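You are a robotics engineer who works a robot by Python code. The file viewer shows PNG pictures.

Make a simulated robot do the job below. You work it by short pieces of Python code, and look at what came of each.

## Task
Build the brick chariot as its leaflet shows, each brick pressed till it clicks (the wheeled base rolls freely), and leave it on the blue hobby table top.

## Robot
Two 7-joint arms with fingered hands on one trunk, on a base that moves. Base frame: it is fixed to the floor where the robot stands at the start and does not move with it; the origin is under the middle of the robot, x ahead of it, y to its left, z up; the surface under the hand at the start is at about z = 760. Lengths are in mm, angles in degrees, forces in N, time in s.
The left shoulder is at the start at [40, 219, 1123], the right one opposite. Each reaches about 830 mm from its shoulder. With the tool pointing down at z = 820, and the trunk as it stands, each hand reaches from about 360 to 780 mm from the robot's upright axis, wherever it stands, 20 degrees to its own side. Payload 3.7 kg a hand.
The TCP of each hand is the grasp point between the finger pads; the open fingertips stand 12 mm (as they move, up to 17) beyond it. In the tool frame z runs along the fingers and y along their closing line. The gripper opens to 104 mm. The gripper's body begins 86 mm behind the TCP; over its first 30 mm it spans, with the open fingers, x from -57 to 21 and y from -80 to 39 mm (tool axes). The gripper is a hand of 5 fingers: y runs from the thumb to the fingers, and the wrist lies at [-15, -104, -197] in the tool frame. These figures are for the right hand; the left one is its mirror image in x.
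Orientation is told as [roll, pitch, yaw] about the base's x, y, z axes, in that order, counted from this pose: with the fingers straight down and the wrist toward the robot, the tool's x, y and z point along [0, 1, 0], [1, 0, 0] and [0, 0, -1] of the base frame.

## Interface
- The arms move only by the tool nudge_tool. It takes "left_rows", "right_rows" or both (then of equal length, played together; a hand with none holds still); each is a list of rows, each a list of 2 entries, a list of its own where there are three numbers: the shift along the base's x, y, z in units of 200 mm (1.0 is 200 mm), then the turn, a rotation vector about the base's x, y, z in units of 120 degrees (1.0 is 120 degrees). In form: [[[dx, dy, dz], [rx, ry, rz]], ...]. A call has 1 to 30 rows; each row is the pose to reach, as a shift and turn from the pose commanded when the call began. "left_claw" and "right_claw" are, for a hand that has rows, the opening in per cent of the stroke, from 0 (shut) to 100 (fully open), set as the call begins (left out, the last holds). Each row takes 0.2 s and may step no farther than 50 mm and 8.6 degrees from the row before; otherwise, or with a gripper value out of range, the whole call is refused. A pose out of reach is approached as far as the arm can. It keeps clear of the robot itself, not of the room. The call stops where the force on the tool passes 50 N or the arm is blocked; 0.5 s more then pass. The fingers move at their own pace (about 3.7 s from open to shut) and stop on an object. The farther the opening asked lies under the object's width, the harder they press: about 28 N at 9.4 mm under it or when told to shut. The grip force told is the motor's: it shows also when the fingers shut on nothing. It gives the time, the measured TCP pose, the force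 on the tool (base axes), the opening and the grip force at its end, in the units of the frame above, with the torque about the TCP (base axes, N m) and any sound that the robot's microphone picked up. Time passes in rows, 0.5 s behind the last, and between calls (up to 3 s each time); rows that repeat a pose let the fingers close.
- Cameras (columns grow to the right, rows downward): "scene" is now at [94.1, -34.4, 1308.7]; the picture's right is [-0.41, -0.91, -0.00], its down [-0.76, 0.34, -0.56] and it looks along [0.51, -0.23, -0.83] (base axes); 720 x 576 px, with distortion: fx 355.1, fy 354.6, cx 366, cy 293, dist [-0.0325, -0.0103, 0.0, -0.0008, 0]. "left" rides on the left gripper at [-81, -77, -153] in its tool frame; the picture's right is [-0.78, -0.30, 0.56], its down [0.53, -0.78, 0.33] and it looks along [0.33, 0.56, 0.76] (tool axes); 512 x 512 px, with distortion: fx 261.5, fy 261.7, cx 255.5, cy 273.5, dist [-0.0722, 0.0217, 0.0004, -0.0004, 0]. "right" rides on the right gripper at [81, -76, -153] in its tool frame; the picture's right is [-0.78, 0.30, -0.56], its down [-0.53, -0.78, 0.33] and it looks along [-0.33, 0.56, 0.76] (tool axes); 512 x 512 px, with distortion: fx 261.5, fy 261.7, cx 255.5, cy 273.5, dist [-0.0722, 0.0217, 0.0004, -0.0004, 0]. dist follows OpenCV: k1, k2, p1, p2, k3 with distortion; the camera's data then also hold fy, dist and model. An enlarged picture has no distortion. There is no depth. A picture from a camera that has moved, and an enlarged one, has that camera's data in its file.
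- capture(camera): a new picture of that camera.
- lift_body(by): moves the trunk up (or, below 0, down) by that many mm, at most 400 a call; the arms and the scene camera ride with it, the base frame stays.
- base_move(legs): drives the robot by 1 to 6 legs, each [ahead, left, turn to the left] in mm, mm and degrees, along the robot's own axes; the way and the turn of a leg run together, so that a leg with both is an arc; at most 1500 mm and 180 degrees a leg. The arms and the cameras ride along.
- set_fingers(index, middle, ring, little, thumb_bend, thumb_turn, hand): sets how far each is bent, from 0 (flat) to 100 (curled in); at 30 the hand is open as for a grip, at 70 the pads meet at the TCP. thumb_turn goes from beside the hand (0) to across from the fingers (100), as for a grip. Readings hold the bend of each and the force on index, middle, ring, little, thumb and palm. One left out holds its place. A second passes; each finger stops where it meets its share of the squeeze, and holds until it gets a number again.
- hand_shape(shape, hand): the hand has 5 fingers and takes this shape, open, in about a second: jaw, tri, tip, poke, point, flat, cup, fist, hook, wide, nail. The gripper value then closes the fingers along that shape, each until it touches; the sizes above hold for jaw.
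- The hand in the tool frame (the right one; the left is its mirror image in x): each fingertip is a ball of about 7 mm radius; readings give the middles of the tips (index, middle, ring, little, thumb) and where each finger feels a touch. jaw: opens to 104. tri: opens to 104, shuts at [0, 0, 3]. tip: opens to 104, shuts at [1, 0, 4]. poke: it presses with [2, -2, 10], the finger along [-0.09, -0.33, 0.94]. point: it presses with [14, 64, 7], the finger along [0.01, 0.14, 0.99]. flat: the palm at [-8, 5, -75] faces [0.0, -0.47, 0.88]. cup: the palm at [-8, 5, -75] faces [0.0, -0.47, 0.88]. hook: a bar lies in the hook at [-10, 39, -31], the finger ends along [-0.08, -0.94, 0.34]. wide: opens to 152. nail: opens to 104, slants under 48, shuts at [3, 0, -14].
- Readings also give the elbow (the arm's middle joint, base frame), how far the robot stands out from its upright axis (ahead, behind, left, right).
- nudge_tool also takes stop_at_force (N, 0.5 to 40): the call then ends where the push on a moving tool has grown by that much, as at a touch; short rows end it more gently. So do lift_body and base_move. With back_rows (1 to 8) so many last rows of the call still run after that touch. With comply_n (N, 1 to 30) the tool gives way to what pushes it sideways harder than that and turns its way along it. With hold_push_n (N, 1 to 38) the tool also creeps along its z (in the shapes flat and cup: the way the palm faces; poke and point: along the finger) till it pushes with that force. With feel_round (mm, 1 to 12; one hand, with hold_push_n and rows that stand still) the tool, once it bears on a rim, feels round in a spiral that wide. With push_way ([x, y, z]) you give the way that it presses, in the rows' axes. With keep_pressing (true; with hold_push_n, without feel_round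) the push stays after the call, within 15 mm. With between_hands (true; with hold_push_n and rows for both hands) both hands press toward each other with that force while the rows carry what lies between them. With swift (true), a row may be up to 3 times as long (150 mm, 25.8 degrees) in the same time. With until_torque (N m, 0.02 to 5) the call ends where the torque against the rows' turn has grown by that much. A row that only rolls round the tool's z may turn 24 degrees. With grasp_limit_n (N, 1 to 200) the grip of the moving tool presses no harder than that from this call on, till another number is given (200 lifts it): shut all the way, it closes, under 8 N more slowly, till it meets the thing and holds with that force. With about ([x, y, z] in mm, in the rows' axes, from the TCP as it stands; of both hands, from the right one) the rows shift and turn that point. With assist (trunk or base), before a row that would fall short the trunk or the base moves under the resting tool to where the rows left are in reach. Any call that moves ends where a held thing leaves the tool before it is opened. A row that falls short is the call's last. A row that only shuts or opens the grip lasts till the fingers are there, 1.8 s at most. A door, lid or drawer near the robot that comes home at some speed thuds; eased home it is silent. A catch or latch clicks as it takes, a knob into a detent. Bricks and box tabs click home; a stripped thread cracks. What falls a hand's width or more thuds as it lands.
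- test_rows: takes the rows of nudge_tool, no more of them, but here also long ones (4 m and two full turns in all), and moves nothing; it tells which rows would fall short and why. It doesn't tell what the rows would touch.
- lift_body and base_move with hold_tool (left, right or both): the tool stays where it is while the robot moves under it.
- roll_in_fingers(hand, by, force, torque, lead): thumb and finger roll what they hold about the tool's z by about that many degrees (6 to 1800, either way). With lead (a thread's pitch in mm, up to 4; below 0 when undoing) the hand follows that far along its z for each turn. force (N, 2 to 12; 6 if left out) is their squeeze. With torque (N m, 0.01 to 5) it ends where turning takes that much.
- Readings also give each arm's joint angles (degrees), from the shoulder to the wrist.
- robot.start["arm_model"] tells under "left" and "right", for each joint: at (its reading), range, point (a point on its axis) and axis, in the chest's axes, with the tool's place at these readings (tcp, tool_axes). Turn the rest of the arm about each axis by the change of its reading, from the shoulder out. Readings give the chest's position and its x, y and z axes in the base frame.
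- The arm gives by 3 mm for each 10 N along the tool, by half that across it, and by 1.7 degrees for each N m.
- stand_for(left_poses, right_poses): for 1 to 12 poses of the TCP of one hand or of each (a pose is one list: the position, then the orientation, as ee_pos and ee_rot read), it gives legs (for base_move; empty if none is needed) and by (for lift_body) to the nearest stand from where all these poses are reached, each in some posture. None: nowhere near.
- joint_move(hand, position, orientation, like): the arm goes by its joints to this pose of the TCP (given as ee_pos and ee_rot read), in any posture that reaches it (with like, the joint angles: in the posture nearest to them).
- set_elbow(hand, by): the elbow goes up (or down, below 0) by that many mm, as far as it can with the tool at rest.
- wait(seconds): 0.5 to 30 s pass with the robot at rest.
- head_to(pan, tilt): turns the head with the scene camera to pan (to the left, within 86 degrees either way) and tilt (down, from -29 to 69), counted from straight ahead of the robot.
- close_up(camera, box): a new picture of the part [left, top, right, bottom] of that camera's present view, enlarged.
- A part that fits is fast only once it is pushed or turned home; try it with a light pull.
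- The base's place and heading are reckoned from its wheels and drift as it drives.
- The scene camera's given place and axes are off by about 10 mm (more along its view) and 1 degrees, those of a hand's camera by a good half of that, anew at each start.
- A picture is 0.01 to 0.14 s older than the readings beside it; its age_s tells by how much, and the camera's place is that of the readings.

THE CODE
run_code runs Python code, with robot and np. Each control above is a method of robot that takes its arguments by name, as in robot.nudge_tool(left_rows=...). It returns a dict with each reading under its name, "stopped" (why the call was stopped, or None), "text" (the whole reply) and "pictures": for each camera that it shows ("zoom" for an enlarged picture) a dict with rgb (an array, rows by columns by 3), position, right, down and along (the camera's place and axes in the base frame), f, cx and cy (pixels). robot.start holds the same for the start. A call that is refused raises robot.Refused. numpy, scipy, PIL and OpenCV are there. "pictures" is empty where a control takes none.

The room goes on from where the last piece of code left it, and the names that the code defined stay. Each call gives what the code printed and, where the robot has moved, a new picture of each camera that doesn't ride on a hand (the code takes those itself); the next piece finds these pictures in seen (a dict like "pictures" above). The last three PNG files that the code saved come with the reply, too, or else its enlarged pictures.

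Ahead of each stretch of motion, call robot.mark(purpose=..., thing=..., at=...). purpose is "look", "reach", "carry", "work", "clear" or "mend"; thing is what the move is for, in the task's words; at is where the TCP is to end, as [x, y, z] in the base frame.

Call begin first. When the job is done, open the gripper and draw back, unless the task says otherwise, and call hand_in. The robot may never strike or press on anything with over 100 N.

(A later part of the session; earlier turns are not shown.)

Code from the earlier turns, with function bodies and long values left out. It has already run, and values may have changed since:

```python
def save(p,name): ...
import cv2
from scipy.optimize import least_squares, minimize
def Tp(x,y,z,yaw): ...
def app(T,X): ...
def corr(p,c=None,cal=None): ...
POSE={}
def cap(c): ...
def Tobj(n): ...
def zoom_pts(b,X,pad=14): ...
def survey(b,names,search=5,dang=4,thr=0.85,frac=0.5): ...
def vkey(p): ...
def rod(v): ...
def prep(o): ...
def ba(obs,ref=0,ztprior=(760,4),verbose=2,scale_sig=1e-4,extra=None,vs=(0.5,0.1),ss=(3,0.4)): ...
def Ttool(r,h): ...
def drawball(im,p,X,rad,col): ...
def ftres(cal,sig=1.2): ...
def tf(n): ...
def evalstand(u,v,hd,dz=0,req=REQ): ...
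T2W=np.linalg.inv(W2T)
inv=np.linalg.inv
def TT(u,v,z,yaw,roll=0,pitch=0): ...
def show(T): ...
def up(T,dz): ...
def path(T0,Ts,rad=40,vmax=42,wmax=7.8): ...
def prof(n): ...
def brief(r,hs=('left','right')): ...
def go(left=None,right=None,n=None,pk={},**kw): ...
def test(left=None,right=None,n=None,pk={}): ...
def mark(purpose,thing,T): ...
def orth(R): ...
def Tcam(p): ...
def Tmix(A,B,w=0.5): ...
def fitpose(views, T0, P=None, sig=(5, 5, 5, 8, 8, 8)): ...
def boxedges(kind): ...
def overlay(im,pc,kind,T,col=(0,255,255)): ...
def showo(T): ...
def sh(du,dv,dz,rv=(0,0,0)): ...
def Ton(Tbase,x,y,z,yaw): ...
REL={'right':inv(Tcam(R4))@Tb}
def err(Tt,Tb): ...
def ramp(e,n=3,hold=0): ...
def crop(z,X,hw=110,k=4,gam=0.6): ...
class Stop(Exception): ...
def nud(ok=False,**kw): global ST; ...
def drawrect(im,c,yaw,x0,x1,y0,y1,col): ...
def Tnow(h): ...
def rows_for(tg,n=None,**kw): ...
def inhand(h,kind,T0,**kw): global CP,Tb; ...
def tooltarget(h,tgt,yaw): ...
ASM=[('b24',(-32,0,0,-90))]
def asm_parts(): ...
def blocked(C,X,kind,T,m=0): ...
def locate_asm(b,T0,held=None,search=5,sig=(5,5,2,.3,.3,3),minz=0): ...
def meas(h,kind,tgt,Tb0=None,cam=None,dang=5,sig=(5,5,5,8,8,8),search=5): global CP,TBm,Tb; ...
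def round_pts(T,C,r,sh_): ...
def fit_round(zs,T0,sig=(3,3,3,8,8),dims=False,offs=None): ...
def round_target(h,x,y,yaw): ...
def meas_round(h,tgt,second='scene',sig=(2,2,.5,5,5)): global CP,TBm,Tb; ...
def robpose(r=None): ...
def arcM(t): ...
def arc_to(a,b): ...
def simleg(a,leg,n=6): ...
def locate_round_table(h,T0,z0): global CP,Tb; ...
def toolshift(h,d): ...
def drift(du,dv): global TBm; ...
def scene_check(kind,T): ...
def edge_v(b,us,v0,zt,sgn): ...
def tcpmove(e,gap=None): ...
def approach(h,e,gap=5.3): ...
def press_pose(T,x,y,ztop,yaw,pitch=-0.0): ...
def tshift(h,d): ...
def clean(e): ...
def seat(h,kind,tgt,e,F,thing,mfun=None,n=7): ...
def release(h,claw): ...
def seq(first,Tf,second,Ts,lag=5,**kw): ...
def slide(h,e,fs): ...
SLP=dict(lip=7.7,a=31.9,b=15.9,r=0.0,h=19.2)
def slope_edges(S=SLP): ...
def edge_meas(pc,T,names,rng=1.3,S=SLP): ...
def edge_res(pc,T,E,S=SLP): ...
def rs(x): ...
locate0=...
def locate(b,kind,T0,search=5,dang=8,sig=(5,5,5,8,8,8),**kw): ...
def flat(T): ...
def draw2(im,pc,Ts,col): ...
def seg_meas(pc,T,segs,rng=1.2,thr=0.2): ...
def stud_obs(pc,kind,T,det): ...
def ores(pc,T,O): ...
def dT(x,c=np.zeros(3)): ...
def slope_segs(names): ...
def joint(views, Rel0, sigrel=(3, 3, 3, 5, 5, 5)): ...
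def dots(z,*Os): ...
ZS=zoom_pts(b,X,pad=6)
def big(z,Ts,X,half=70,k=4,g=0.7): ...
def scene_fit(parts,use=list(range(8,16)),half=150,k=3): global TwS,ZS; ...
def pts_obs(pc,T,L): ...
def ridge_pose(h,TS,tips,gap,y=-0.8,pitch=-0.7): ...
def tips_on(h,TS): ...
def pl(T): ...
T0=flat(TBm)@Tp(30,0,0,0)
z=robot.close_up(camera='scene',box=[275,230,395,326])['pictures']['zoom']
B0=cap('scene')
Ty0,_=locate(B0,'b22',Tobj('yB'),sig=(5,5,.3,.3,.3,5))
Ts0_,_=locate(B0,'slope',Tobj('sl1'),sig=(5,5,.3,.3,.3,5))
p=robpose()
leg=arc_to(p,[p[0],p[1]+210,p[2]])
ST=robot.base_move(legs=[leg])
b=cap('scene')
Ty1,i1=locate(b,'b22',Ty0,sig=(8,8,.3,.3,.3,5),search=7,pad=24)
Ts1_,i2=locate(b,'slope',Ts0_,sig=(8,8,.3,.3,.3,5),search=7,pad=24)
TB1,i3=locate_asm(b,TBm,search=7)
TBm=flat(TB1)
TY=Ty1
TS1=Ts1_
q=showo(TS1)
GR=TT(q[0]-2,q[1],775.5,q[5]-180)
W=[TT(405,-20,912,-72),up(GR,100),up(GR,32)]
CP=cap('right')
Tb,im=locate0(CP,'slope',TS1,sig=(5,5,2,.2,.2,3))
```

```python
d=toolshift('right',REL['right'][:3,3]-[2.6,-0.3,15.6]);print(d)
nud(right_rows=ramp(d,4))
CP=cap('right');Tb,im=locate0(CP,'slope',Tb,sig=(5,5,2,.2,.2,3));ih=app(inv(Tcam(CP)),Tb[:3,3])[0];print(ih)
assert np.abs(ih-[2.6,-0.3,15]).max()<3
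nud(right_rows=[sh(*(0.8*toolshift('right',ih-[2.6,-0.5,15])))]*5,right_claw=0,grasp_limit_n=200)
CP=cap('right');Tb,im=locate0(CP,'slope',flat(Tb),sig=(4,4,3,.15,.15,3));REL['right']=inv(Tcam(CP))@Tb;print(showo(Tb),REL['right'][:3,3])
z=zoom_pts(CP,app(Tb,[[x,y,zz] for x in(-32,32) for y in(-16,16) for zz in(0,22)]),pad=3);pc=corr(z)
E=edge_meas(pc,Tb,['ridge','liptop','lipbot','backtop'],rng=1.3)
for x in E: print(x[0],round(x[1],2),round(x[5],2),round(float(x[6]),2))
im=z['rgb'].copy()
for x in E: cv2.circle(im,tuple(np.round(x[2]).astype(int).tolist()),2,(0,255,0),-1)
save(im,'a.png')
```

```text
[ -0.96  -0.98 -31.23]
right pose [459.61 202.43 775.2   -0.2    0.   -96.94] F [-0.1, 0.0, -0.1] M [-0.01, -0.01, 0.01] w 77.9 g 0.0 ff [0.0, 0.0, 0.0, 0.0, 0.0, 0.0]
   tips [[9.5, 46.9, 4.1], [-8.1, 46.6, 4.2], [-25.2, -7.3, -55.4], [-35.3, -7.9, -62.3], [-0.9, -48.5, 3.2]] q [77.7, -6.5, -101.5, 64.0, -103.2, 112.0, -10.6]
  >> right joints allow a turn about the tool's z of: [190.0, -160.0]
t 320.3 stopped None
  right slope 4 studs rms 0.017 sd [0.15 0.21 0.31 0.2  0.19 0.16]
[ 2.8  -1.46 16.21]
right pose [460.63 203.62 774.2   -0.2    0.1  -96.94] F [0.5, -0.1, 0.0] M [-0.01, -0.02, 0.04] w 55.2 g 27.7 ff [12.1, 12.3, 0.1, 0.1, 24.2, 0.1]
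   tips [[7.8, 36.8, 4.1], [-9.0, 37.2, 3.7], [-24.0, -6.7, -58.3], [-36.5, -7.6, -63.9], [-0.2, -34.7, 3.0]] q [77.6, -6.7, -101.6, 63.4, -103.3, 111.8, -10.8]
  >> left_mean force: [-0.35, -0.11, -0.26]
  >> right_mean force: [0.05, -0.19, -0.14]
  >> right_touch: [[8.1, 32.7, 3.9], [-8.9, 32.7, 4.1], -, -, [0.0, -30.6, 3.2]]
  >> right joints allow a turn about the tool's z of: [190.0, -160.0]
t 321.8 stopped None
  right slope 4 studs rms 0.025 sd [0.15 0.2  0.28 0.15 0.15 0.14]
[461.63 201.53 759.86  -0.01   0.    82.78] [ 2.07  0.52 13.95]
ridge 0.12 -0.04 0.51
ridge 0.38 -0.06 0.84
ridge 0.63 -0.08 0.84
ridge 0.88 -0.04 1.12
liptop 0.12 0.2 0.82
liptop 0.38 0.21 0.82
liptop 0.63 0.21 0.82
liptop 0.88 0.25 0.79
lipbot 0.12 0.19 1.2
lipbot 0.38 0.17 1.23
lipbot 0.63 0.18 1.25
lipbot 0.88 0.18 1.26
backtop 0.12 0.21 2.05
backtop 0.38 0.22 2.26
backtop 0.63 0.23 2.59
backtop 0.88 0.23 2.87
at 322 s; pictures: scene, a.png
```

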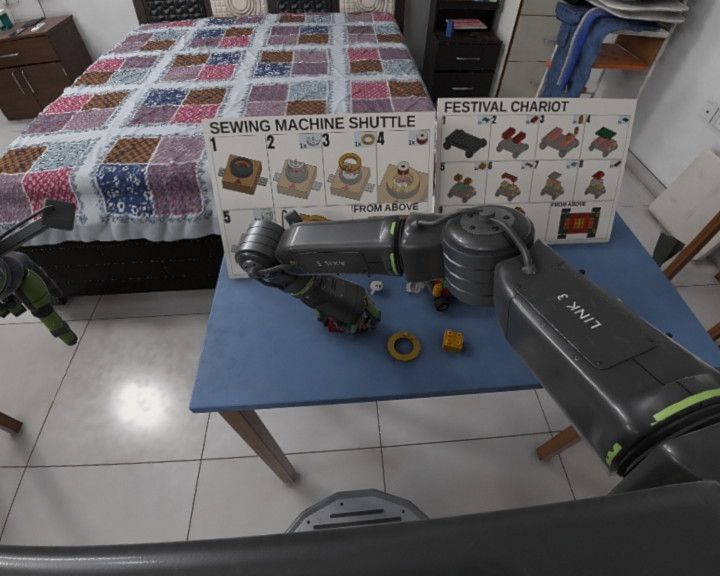

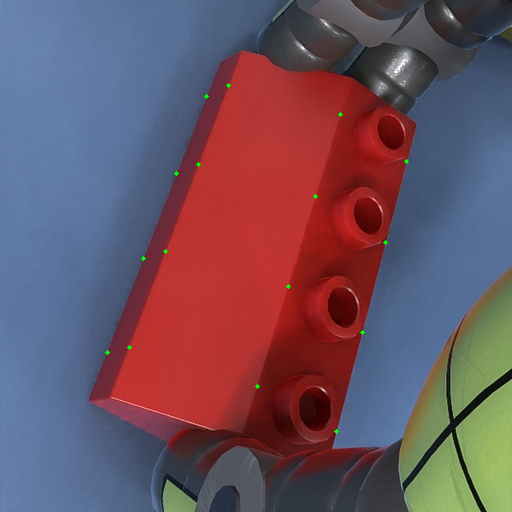

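```python
s=least_squares(lambda x:edge_res(pc,Tb,E,dict(lip=x[0],a=31.9,b=x[1],r=x[2],h=x[3])),[7.7,15.9,0,19.2]);print(s.x)
SLP.update(lip=s.x[0],b=s.x[1],r=s.x[2],h=s.x[3])
tgt,Tt=tooltarget('right',(16,0,70.4,90,(0,)),11);s=show(Tt);print(tgt,s)
Tpre=Ton(TBm,23,0,70.4+12,90)@inv(REL['right'])
R0=Tnow('right')
W=[up(R0,50),TT(480,130,890,-25),TT(s[0]-10,s[1]+45,s[2]+30,s[5]-2),Tpre]
test(right=W,pk=dict(vmax=34,rad=30))
assert abs(s[5]-11)<4 and abs(s[3])<2 and abs(s[4])<2
mark('carry','red slope',Tt)
go(right=W,pk=dict(vmax=34,rad=30))
e=meas('right','slope',tgt,sig=(2,2,1,.4,.8,2))
save(CP['rgb'],'c.png')
def scene_fit(parts,half=130,k=4,held=None):
    global ZS,TBs
    b=cap('scene');TBs,_=locate_asm(b,flat(TBm),held,search=7)
    ZS=zoom_pts(b,app(Ton(TBs,0,0,64,0),[[x,y,zz] for x in(-32,32) for y in(-32,32) for zz in(0,40)]),pad=6)
    save(big(ZS,[('white',Ton(TBs,0,0,64,0),(0,255,255))]+[(kd,Ton(TBs,*t),(255,255,0)) for kd,t in parts],app(Ton(TBs,0,0,84,0),[0,0,0]),half,k),'b.png')
scene_fit([('slope',(16,0,70.4-e[2],90))],held=('slope',Tb))
```

```text
[ 6.91 15.91  0.35 18.07]
(16, 0, 70.4, 90) [532.23 -10.02 877.31  -0.26   0.05  11.48]
18 rows
every row is in reach
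right fingertips at the last pose, as now bent (base frame): [[526.0, -206.0, 886.0], [522.0, -223.0, 886.0], [476.0, -229.0, 948.0], [473.0, -240.0, 954.0], [453.0, -200.0, 887.0]]
right pose [531.17  -2.92 890.     0.    -0.2   11.46] F [1.1, -0.2, -0.5] M [0.0, 0.0, -0.01] w 51.1 g 28.2 ff [13.3, 14.7, 0.0, 0.0, 28.3, 0.1]
   tips [[7.8, 36.8, 4.1], [-9.0, 37.2, 3.7], [-25.1, -3.9, -65.4], [-37.1, -6.2, -71.3], [-1.5, -36.0, 2.6]] q [105.4, 53.1, -115.7, 110.4, -118.5, 50.5, -120.7]
  >> right_touch: [[8.1, 32.5, 4.8], [-8.8, 33.0, 4.4], -, -, [-0.9, -30.1, 1.9]]
  >> right joints allow a turn about the tool's z of: [330.0, -20.0]
t 326.5 stopped None
  slope 4 studs 16 edge pts rms 0.088 sd [0.14 0.13 0.21 0.29 0.24 0.15]
  right asm 11 of 12 rms 0.039 sd [0.05 0.04 0.09 0.05 0.05 0.06]
ERR [  1.21  -6.64 -13.1    0.88   0.59  -0.13] base [534.44 -23.39 760.87   0.05  -0.01 101.18] in hand [[ 1.06  0.65 14.29]] tool [529.63  -2.35 890.37  -0.03  -0.25  11.58]
  scene asm 11 of 17 rms 0.034 sd [0.13 0.17 0.23 0.06 0.04 0.04]
at 327 s; pictures: scene, a.png, c.png, b.png
```

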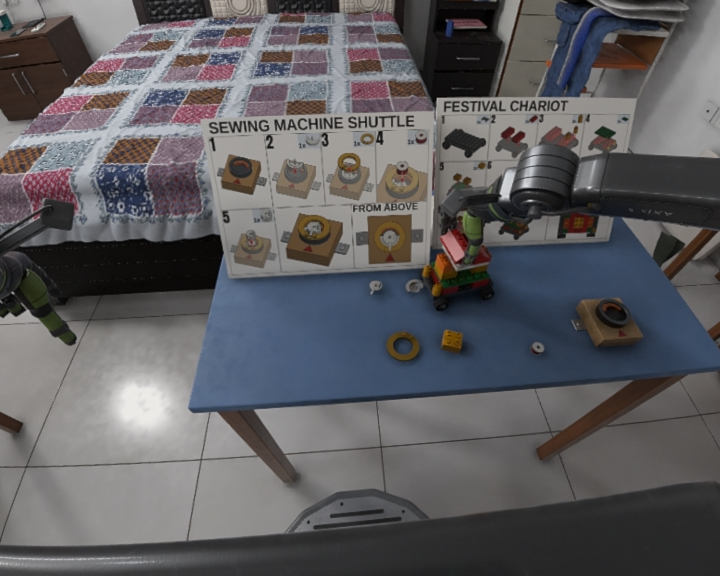

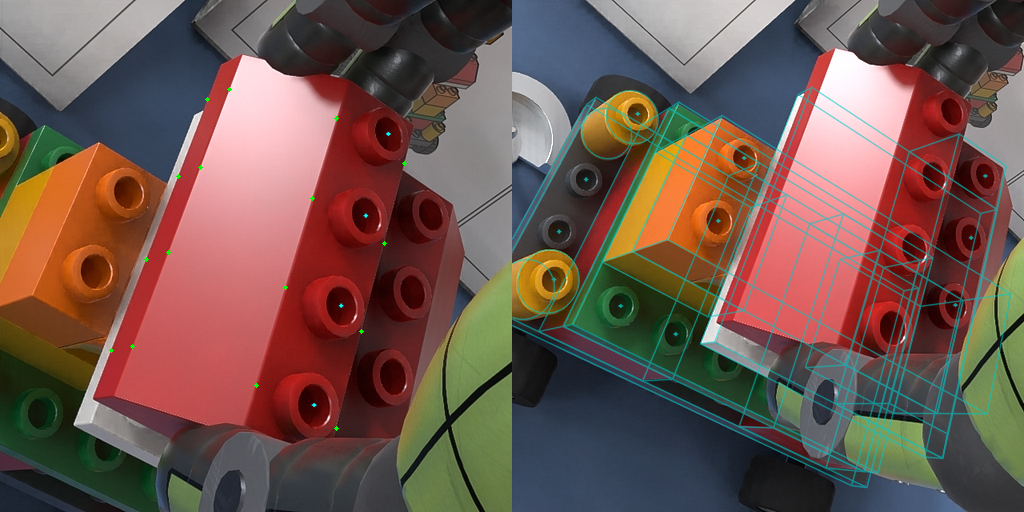

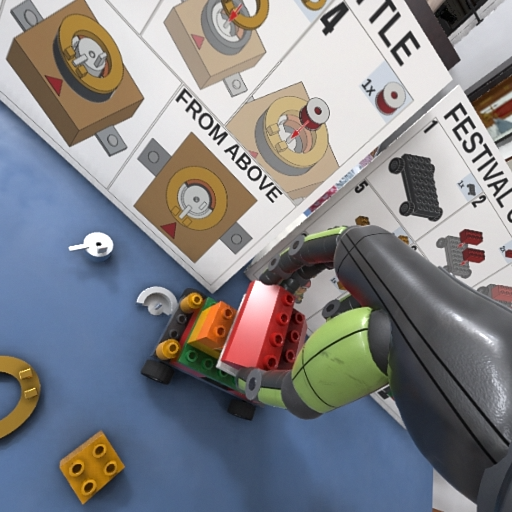

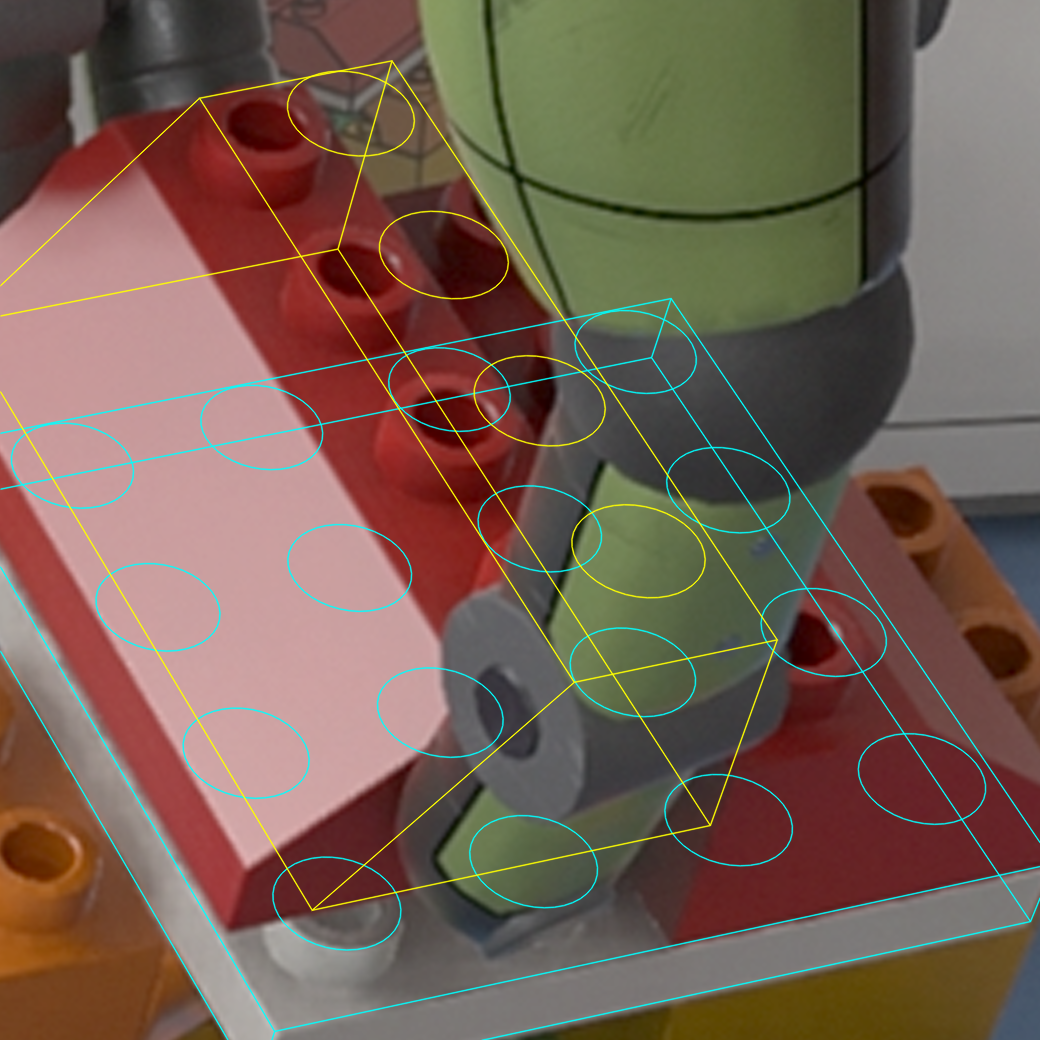

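```python
ex=np.array([-0.194,0.981,0])
e1=clean(e);e1[:3]+=1.0*ex;e1[3]*=0.6
approach('right',e1,5.4)
e=meas('right','slope',tgt,sig=(2,2,1,.4,.8,2))
scene_fit([('slope',(16,0,70.4-e[2],90))],held=('slope',Tb),half=170,k=3)
```

```text
right pose [532.03  -8.63 883.1    0.4   -0.2   11.46] F [0.1, 0.3, 0.1] M [-0.01, 0.01, 0.0] w 51.1 g 27.8 ff [13.4, 14.8, 0.0, 0.0, 28.3, 0.0]
   tips [[7.8, 36.8, 4.1], [-9.0, 37.2, 3.7], [-25.1, -3.9, -65.4], [-37.1, -6.2, -71.3], [-1.5, -36.0, 2.6]] q [104.5, 54.1, -116.0, 109.8, -118.9, 49.1, -121.5]
  >> right_touch: [[8.0, 33.1, 4.7], [-8.1, 33.4, 3.5], -, -, [-0.7, -30.2, 2.2]]
  >> right joints allow a turn about the tool's z of: [330.0, -20.0]
t 327.5 stopped None
  slope 4 studs 16 edge pts rms 0.075 sd [0.13 0.13 0.2  0.28 0.23 0.14]
  right asm 11 of 12 rms 0.034 sd [0.04 0.04 0.09 0.05 0.05 0.05]
ERR [ 0.16 -0.98 -6.49  0.44  0.57 -0.15] base [534.52 -24.52 759.57   0.1    0.03 101.07] in hand [[ 1.12  0.64 14.23]] tool [530.89  -9.39 882.41   0.46  -0.26  11.44]
  scene asm 11 of 17 rms 0.03 sd [0.13 0.17 0.23 0.06 0.04 0.04]
at 327 s; pictures: scene, a.png, b.png
```

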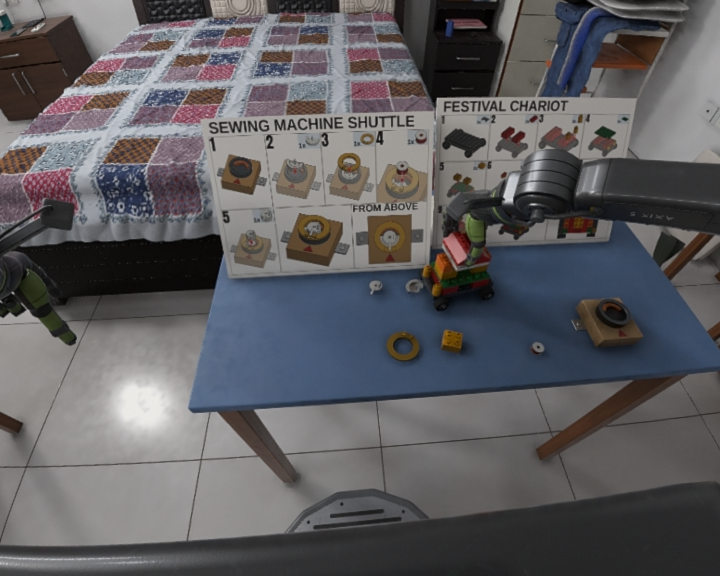

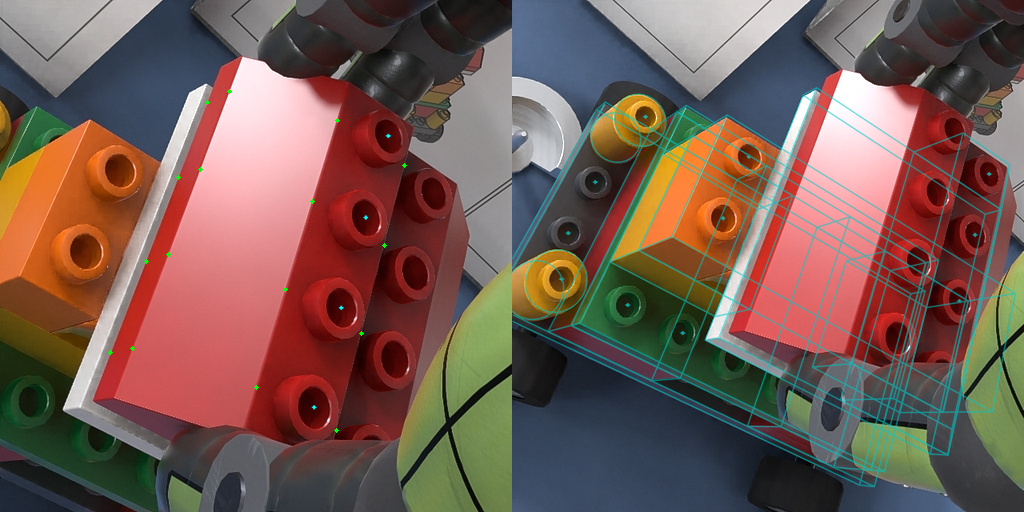

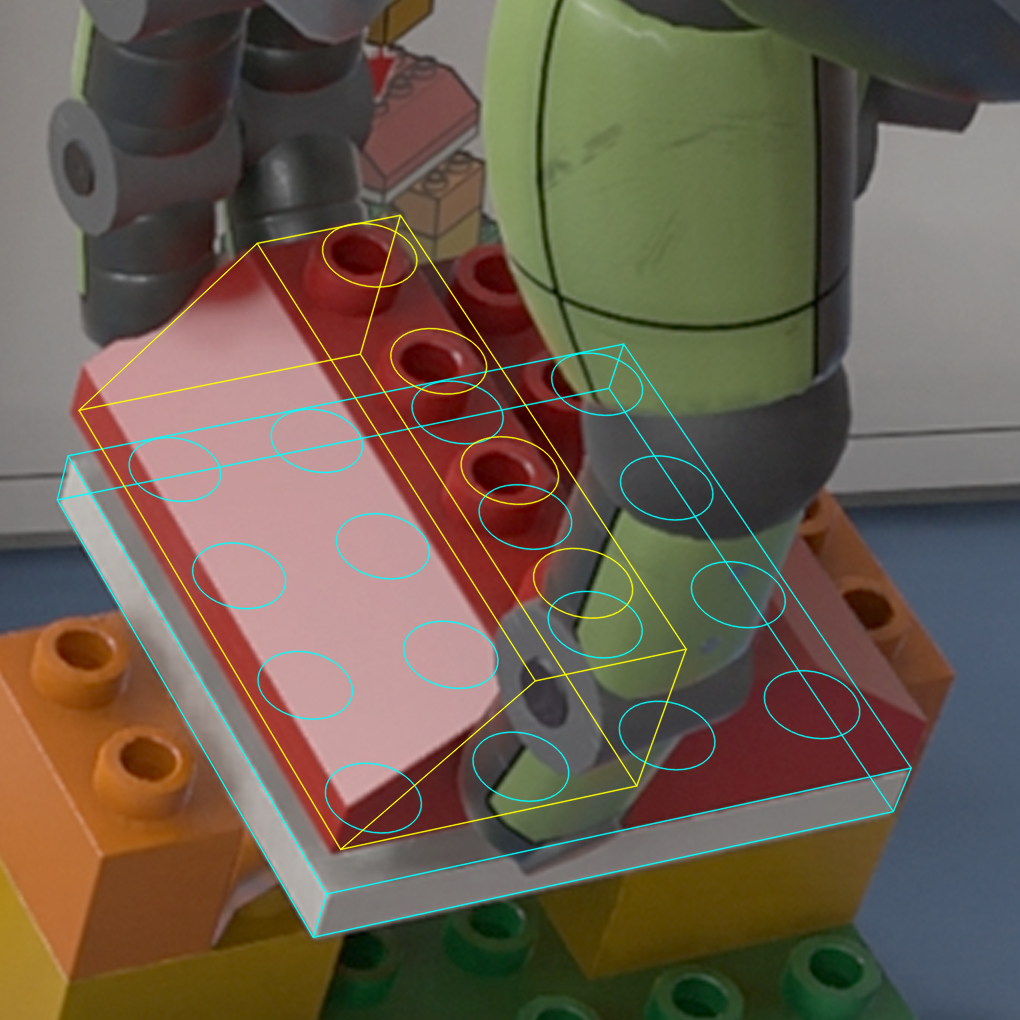

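```python
nud(right_rows=ramp([0.15,-0.9,-1.4],2))
e=meas('right','slope',tgt,sig=(2,2,1,.4,.8,2))
assert np.abs(e[:2]).max()<1.0
mark('work','red slope',up(Tcam(CP),e[2]))
nud(right_rows=[sh(0.8*e[0]-0.2,e[1]-0.2,-0.3)]*5,hold_push_n=20,push_way=[0,0,-1])
e=meas('right','slope',tgt,sig=(2,2,1.5,.6,.8,2))
scene_fit([('slope',(16,0,73.4,90))],held=('slope',Tb),half=170,k=3)
```

```text
right pose [530.74  -9.17 881.     0.4   -0.2   11.46] F [-0.1, 0.8, 0.3] M [-0.03, 0.0, -0.03] w 51.1 g 27.7 ff [13.2, 14.7, 0.0, 0.0, 28.2, 0.0]
   tips [[7.8, 36.8, 4.1], [-9.0, 37.2, 3.7], [-25.1, -3.9, -65.4], [-37.1, -6.2, -71.3], [-1.5, -36.0, 2.6]] q [104.2, 54.1, -116.0, 109.8, -119.2, 48.9, -121.4]
  >> right_touch: [[8.6, 32.7, 4.6], [-8.8, 33.0, 4.1], -, -, [-1.1, -29.9, 2.8]]
  >> right joints allow a turn about the tool's z of: [320.0, -20.0]
t 328.0 stopped None
  slope 4 studs 16 edge pts rms 0.072 sd [0.13 0.12 0.19 0.27 0.22 0.14]
  right asm 11 of 12 rms 0.038 sd [0.04 0.04 0.09 0.05 0.05 0.06]
ERR [ 0.17 -0.3  -4.85  0.38  0.57 -0.14] base [534.54 -24.69 759.8   -0.09   0.03 101.17] in hand [[ 1.06  0.67 14.32]] tool [530.84  -9.8  881.03   0.27  -0.23  11.56]
right pose [531.68  -7.8  877.9    0.7   -0.8   11.36] F [-2.6, -0.8, 18.1] M [0.03, 0.04, -0.08] w 51.1 g 27.8 ff [13.7, 13.8, 0.0, 0.1, 29.5, 0.1]
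   tips [[7.8, 36.8, 4.1], [-9.9, 36.5, 2.5], [-25.1, -3.9, -65.4], [-37.1, -6.2, -71.3], [-0.6, -35.8, 3.2]] q [103.1, 54.0, -115.8, 109.4, -120.6, 48.1, -120.4]
  >> left_mean force: [0.02, 0.05, -0.21]
  >> right_mean force: [-1.31, -0.04, 14.47]
  >> right_touch: [[8.2, 33.0, 3.3], [-8.7, 32.9, 3.3], -, -, [-0.4, -31.3, 2.7]]
  >> right joints allow a turn about the tool's z of: [320.0, -20.0]
t 329.2 stopped None
  slope 4 studs 16 edge pts rms 0.06 sd [0.12 0.12 0.19 0.26 0.22 0.14]
  right asm 11 of 12 rms 0.038 sd [0.04 0.04 0.08 0.05 0.05 0.06]
ERR [ 0.08  0.36 -2.3  -0.54  0.85  0.24] base [535.24 -21.   760.72  -0.03  -0.01 101.17] in hand [[ 1.07  0.09 13.03]] tool [532.    -6.88 878.13   0.6   -0.87  11.46]
  scene asm 11 of 17 rms 0.036 sd [0.13 0.18 0.23 0.06 0.04 0.04]
at 329 s; pictures: scene, a.png, b.png
```

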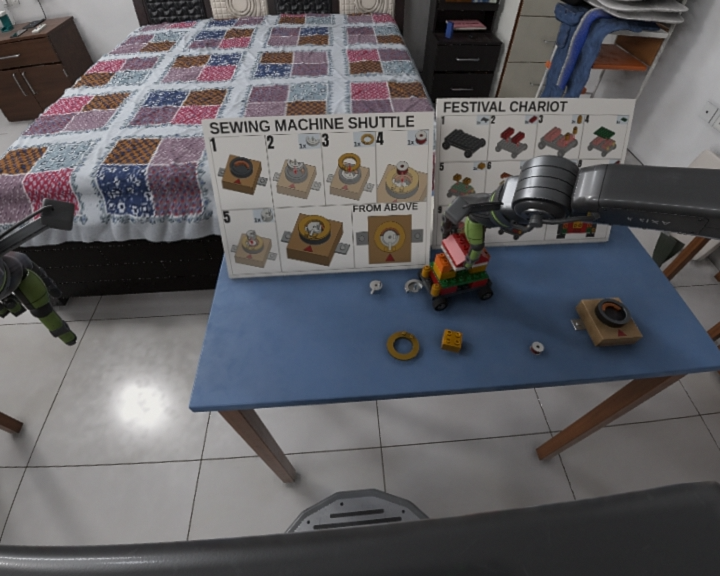

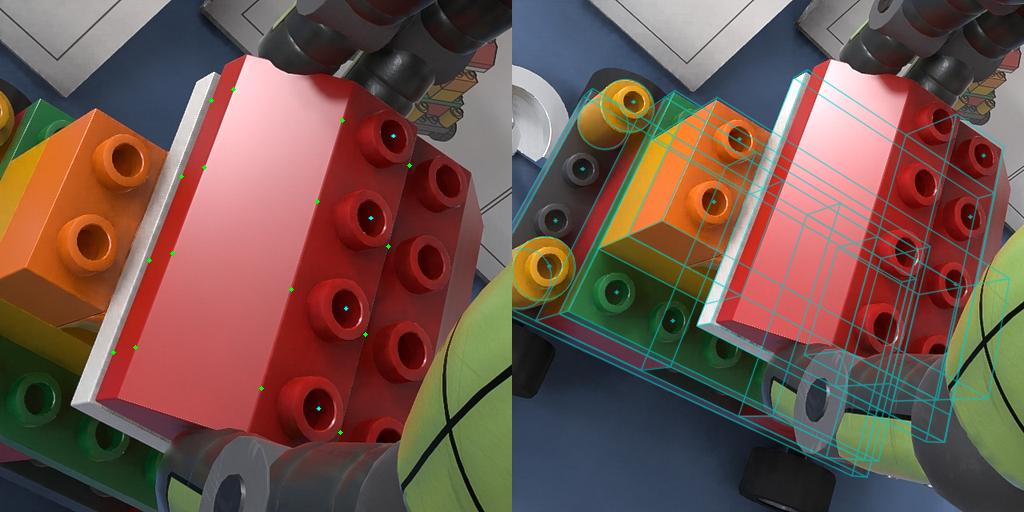

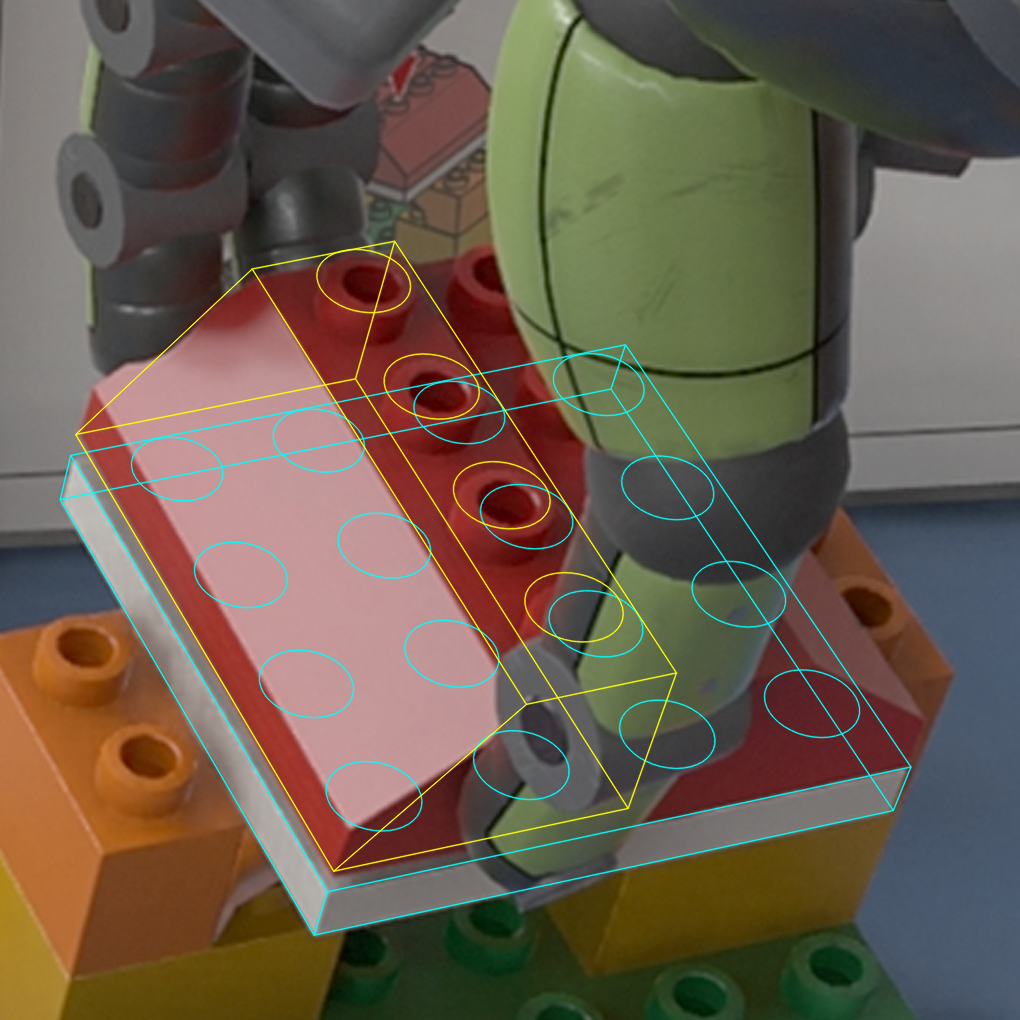

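```python
tgtS2=tgt
R0=Tnow('right');Tm=R0.copy();Tm[:3,3]+=T2W[:3,:3]@(-30*ex)
mark('mend','chariot',Tm)
nud(right_rows=[sh(*(-28*k*ex[:2]-[0.4*k,0]),zz) for k,zz in[(0.1,0.5),(0.35,2),(0.65,4),(0.9,7),(1,10.5),(1,12)]])
e=meas('right','slope',tgt,sig=(2,2,1.5,.6,.8,2)) if False else None
CP=cap('right');TS=Tcam(CP)@REL['right'];TBm,_=locate_asm(CP,flat(TBm)@Tp(-31,0,0,0),('slope',TS),search=6);print(showo(TBm))
TS=Ton(flat(TBm),16,0,73.0,90)
tips0=[[8.8,14.1,4.2],[-8.6,14,3.9],0,0,[-0.3,-14.5,3.1]]
PP=ridge_pose('right',TS,tips0,0.8,pitch=1.8);print(show(PP))
assert abs(ST['right_force'][2])<4 and abs(show(PP)[5]-27)<3
mark('reach','red slope',PP)
nud(right_rows=[sh(0,0,1.0)]*2,right_claw=72)
R0=Tnow('right')
nud(right_rows=ramp([0,0,show(PP)[2]+7-show(R0)[2]],3))
go(right=[up(PP,6)],n=9,right_claw=14)
CP=cap('right');TBm,im=locate_asm(CP,flat(TBm),('slope',TS),search=6);print(showo(TBm));TS=Ton(TBm,16,0,73.0,90);tips_on('right',TS);save(im,'a.png')
scene_fit([('slope',(16,0,73.0,90))],held=('slope',TS),half=170,k=3)
```

```text
right pose [536.57 -37.28 877.2    0.7   -0.4   11.46] F [1.0, 0.0, 2.4] M [-0.02, -0.15, 0.0] w 51.1 g 28.1 ff [14.6, 14.5, 0.0, 0.1, 27.7, 0.0]
   tips [[7.8, 36.8, 4.1], [-9.9, 36.5, 2.5], [-25.1, -3.9, -65.4], [-37.1, -6.2, -71.3], [-0.7, -34.8, 3.5]] q [104.0, 57.5, -116.3, 107.7, -116.9, 46.4, -127.1]
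  >> right_touch: [[7.9, 32.7, 4.3], [-9.2, 33.0, 4.0], -, -, [-1.3, -30.3, 3.0]]
  >> right joints allow a turn about the tool's z of: [330.0, -20.0]
t 330.6 stopped None
  right asm 11 of 12 rms 0.039 sd [0.04 0.04 0.08 0.05 0.05 0.06]
[541.4  -52.32 760.01  -0.04   0.04 101.19]
[536.41 -31.75 895.19   0.     1.8   27.43]
right pose [534.72 -38.05 878.     0.7    0.    11.46] F [0.1, -0.3, -0.2] M [0.0, 0.0, -0.03] w 79.8 g 0.1 ff [0.0, 0.0, 0.0, 0.1, 0.0, 0.0]
   tips [[8.3, 49.0, 3.8], [-8.3, 48.4, 3.9], [-24.6, -5.1, -62.2], [-35.5, -7.8, -68.9], [0.8, -48.2, 2.5]] q [104.1, 57.5, -116.3, 107.7, -116.5, 46.6, -127.5]
  >> right joints allow a turn about the tool's z of: [330.0, -20.0]
t 331.5 stopped None
right pose [534.93 -36.99 903.6    0.7   -0.1   11.56] F [-0.2, 0.4, 0.6] M [-0.04, 0.01, 0.03] w 73.3 g 0.0 ff [0.0, 0.1, 0.0, 0.0, 0.1, 0.0]
   tips [[9.0, 45.3, 4.2], [-8.0, 45.0, 3.7], [-24.9, -7.2, -56.2], [-36.3, -8.2, -62.7], [-0.5, -46.0, 3.5]] q [106.7, 58.0, -115.0, 108.2, -112.7, 49.2, -130.0]
  >> right joints allow a turn about the tool's z of: [330.0, -20.0]
t 332.6 stopped None
right pose [536.55 -31.77 901.4   -0.1    1.6   27.56] F [-0.4, 0.1, -1.0] M [-0.01, 0.01, 0.0] w 12.8 g 0.2 ff [0.1, 0.0, 0.1, 0.0, 0.0, 0.0]
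   tips [[8.0, 14.0, 4.1], [-9.2, 13.7, 4.5], [-25.3, -7.8, -55.7], [-36.3, -8.2, -62.7], [0.3, -15.3, 3.0]] q [105.6, 57.5, -113.8, 102.7, -97.2, 44.4, -157.5]
  >> right joints allow a turn about the tool's z of: [340.0, 0.0]
t 334.7 stopped None
  right asm 14 of 16 rms 0.038 sd [0.03 0.03 0.08 0.03 0.03 0.03]
[539.62 -52.24 759.48  -0.06   0.19 101.95]
index, middle, thumb in slope frame
 [[-12.37 -15.1   31.35]
 [-16.65   1.56  30.99]
 [ 13.79   0.11  33.25]]
  scene asm 14 of 16 rms 0.052 sd [0.11 0.13 0.17 0.04 0.04 0.04]
at 335 s; pictures: scene, a.png, b.png
```

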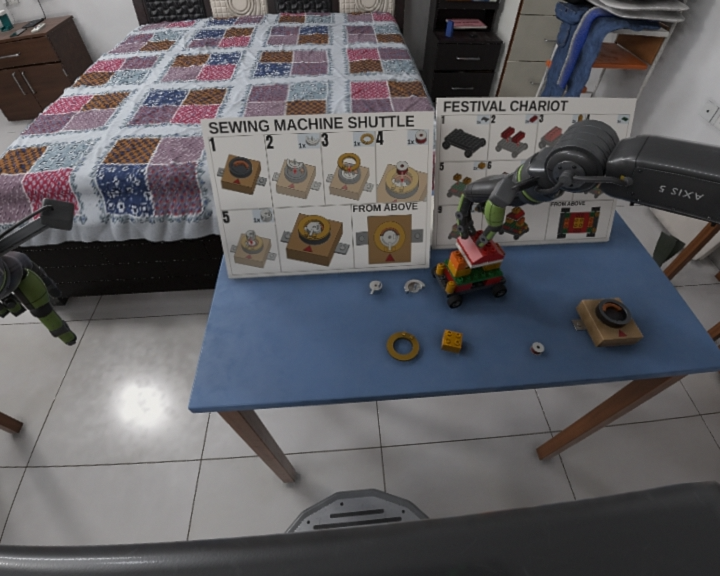

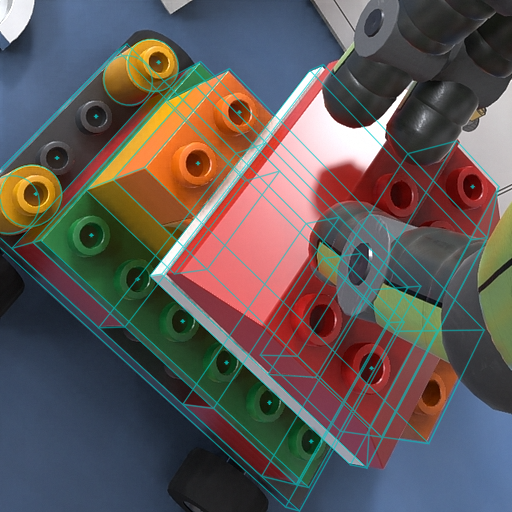

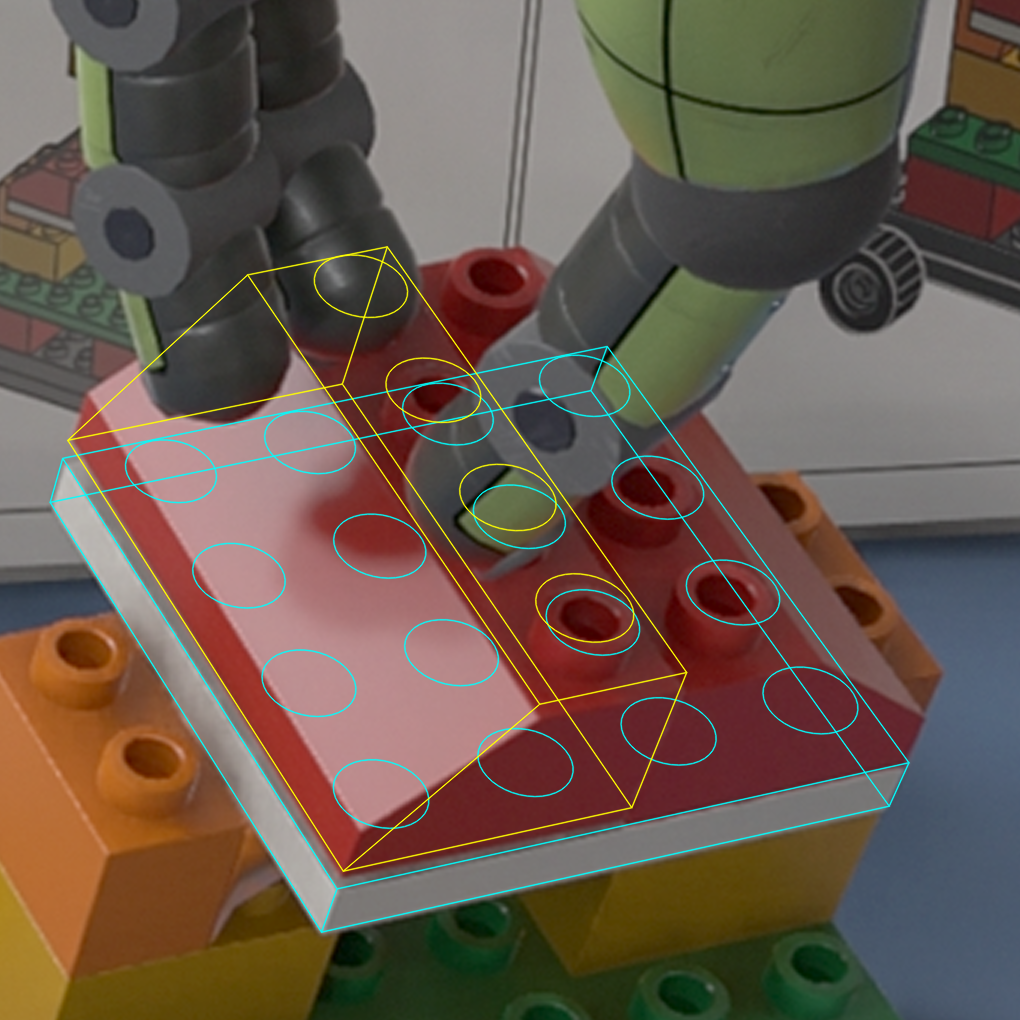

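```python
PP=ridge_pose('right',TS,ST['right_fingertips'],0.8,y=-0.9,pitch=0.6);d=err(PP,Tcam(CP));print(d)
mark('work','red slope',up(PP,-3))
nud(right_rows=ramp(np.r_[d[:5],0],2))
CP=cap('right');TBm,im=locate_asm(CP,flat(TBm),('slope',TS));TS=Ton(TBm,16,0,73.0,90);q=tips_on('right',TS)
assert -2.0<q[1,1]<1.0 and -3<q[2,1]<0.5
nud(right_rows=[sh(-0.4,0,-0.3)]*7,hold_push_n=38,push_way=[0,0,-1])
CP=cap('right');TBm,im=locate_asm(CP,flat(TBm)@Tp(3,0,0,0),('slope',TS),search=7);TS=Ton(TBm,16,0,70.4,90);q=tips_on('right',TS);print(showo(TBm));save(im,'a.png')
scene_fit([('slope',tgtS2)],held=('slope',TS),half=170,k=3)
```

```text
[-2.04  1.29 -5.09  0.61 -0.94  2.69]
right pose [534.32 -31.61 895.5   -0.     0.6   27.36] F [0.6, -0.4, 0.2] M [0.0, 0.03, 0.0] w 13.2 g 0.0 ff [0.1, 0.4, 0.1, 0.0, 0.1, 0.1]
   tips [[8.0, 14.0, 4.1], [-9.2, 13.7, 4.5], [-25.3, -7.8, -55.7], [-36.3, -8.2, -62.7], [0.3, -15.3, 3.0]] q [107.0, 57.7, -116.5, 104.0, -98.7, 42.0, -155.7]
  >> right_touch: [-, [-11.7, 12.2, 12.1], -, -, -]
  >> right joints allow a turn about the tool's z of: [340.0, 0.0]
t 335.4 stopped None
  right asm 14 of 16 rms 0.034 sd [0.03 0.03 0.08 0.03 0.03 0.03]
index, middle, thumb in slope frame
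 [[-10.27 -17.13  26.39]
 [-14.74  -0.52  26.05]
 [ 15.74  -1.64  27.81]]
right pose [533.19 -27.32 893.1   -0.5   -0.3   27.36] F [-5.2, 1.3, 39.3] M [-0.21, 0.56, -0.05] w 15.9 g 0.1 ff [0.1, 6.6, 0.0, 0.0, 31.9, 0.0]
   tips [[8.0, 14.0, 4.1], [-8.4, 14.0, 3.0], [-25.3, -7.8, -55.7], [-36.3, -8.2, -62.7], [0.3, -15.3, 2.2]] q [105.6, 57.2, -116.2, 103.6, -100.5, 40.7, -154.7]
  >> left_mean force: [0.09, 0.07, 0.07]
  >> right_mean force: [-3.39, 0.62, 27.74]
  >> right_touch: [-, [-12.2, 11.7, 10.7], -, -, [-1.4, -17.7, 11.5]]
  >> right joints allow a turn about the tool's z of: [340.0, 0.0]
  >> heard: click
t 337.1 stopped None
  right asm 13 of 15 rms 0.034 sd [0.03 0.04 0.08 0.04 0.03 0.03]
index, middle, thumb in slope frame
 [[-10.72 -17.92  26.06]
 [-15.26  -2.18  27.33]
 [ 15.31  -2.41  27.9 ]]
[539.69 -50.01 760.1   -0.05   0.05 101.43]
  scene asm 13 of 17 rms 0.034 sd [0.11 0.13 0.17 0.04 0.04 0.04]
at 337 s; pictures: scene, a.png, b.png
```

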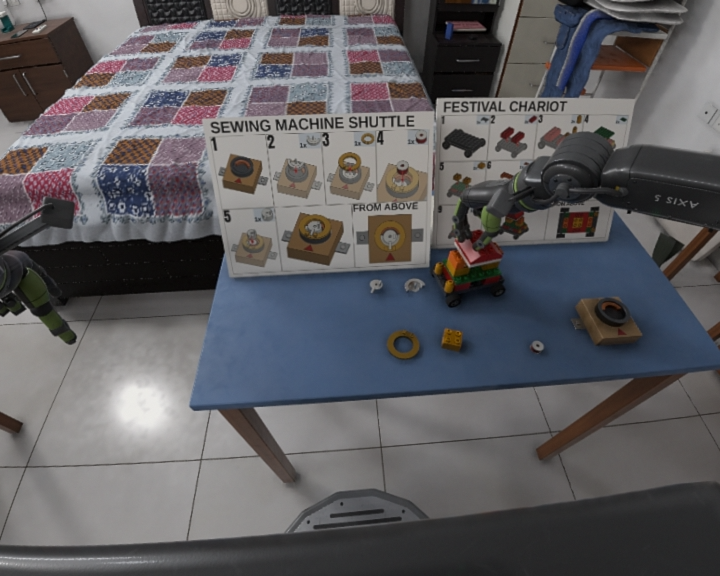

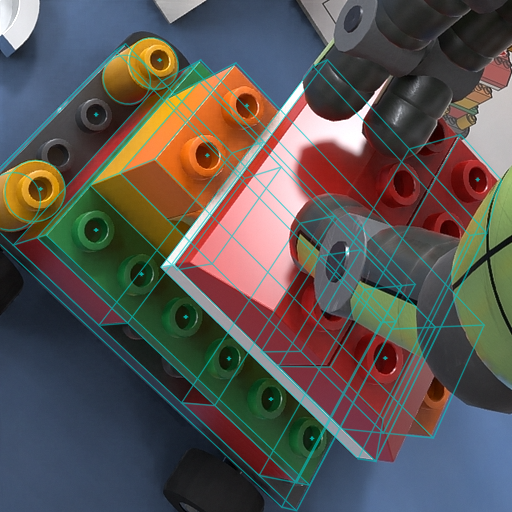

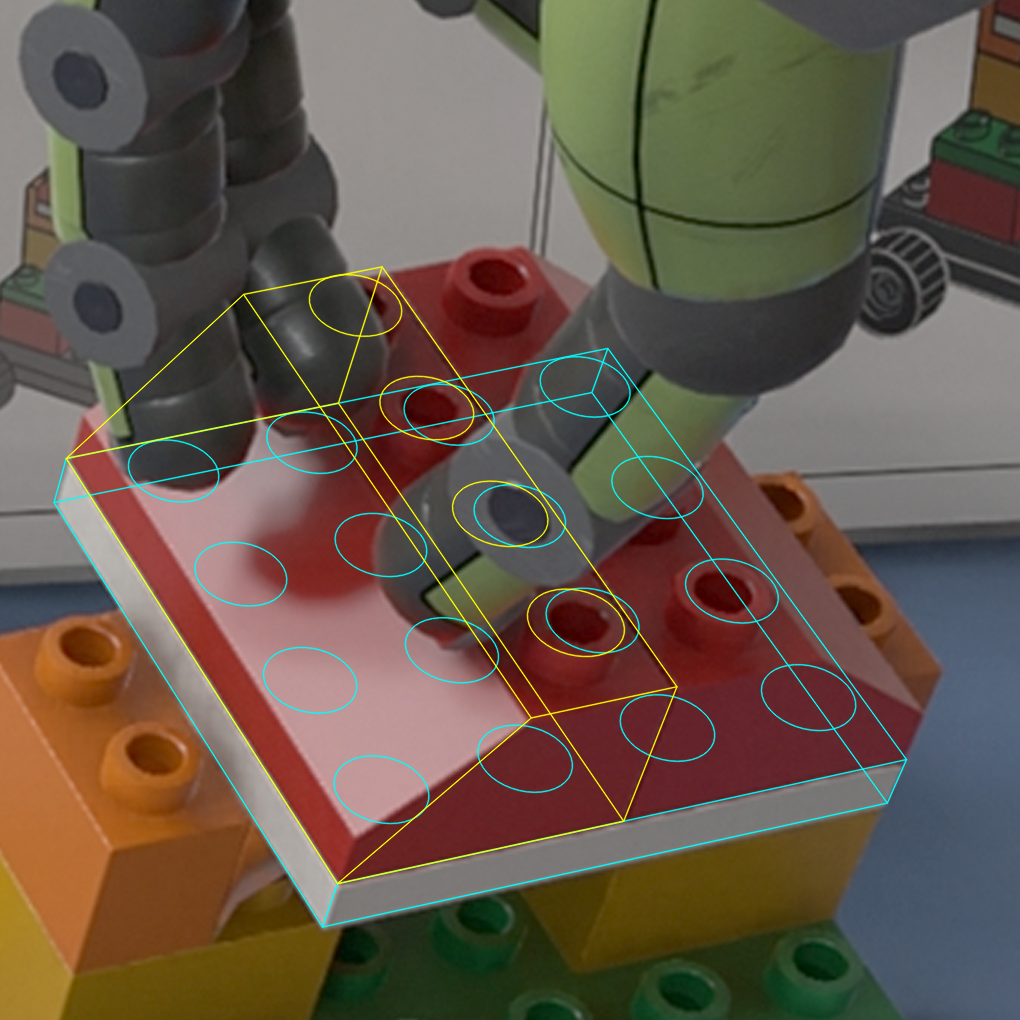

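```python
ASM.append(('slope',tgtS2))
q=showo(TY);GY=TT(q[0],q[1],779.7,q[5]-90)
R0=Tnow('right')
W=[up(R0,32),TT(q[0]+8,q[1]-2,905,-14),up(GY,28)]
P=rows_for({'right':W},rad=28,vmax=32)['right_rows']
off=np.array(sh(-2.0,3.3,26)[0])
rows=[[(off*k).tolist(),[0,0,0]] for k in(0.35,0.68,0.9,1.03)]+[[(np.array(r[0])+off).tolist(),r[1]] for r in P]
print(robot.test_rows(right_rows=rows)['text'])
mark('reach','yellow 2x2 brick',GY)
nud(right_rows=rows[:5])
go(right=W,pk=dict(rad=28,vmax=32),right_claw=43)
inhand('right','b22',TY,sig=(5,5,2,.2,.2,4))
save(CP['rgb'],'b.png')
```

```text
every row is in reach
right fingertips at the last pose, as now bent (base frame): [[396.0, -146.0, 806.0], [384.0, -159.0, 806.0], [357.0, -158.0, 865.0], [349.0, -166.0, 871.0], [368.0, -133.0, 808.0]]
right pose [531.68 -27.08 907.2    0.     0.6   27.46] F [-0.4, 0.3, -0.7] M [0.01, -0.02, 0.02] w 13.4 g 0.1 ff [0.0, 0.0, 0.0, 0.0, 0.0, 0.1]
   tips [[8.0, 14.0, 4.1], [-8.8, 13.9, 4.4], [-25.3, -7.8, -55.7], [-36.3, -8.2, -62.7], [-0.7, -14.4, 2.0]] q [107.5, 58.0, -114.8, 104.9, -98.2, 44.1, -155.4]
  >> right joints allow a turn about the tool's z of: [340.0, 0.0]
t 338.6 stopped None
right pose [409.01  12.49 807.2    0.1    0.1  -19.64] F [0.2, -0.8, -0.1] M [-0.01, -0.02, 0.03] w 43.1 g 0.0 ff [0.0, 0.0, 0.0, 0.0, 0.1, 0.0]
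   tips [[8.4, 28.9, 3.0], [-8.5, 29.0, 3.9], [-25.3, -7.8, -55.7], [-36.3, -8.2, -62.7], [0.5, -30.5, 3.6]] q [93.5, 46.9, -121.1, 132.3, -143.6, 82.4, -62.1]
  >> right joints allow a turn about the tool's z of: [280.0, -70.0]
t 341.3 stopped None
  right b22 4 studs rms 0.015 sd [0.22 0.17 0.42 0.19 0.18 0.15]
obj [405.66  12.51 759.68   0.01  -0.15  70.67] tool [409.15  12.56 807.1    0.13   0.01 -19.56] in hand [-1.32 -3.26 47.42]
at 341 s; pictures: scene, a.png, b.png
```

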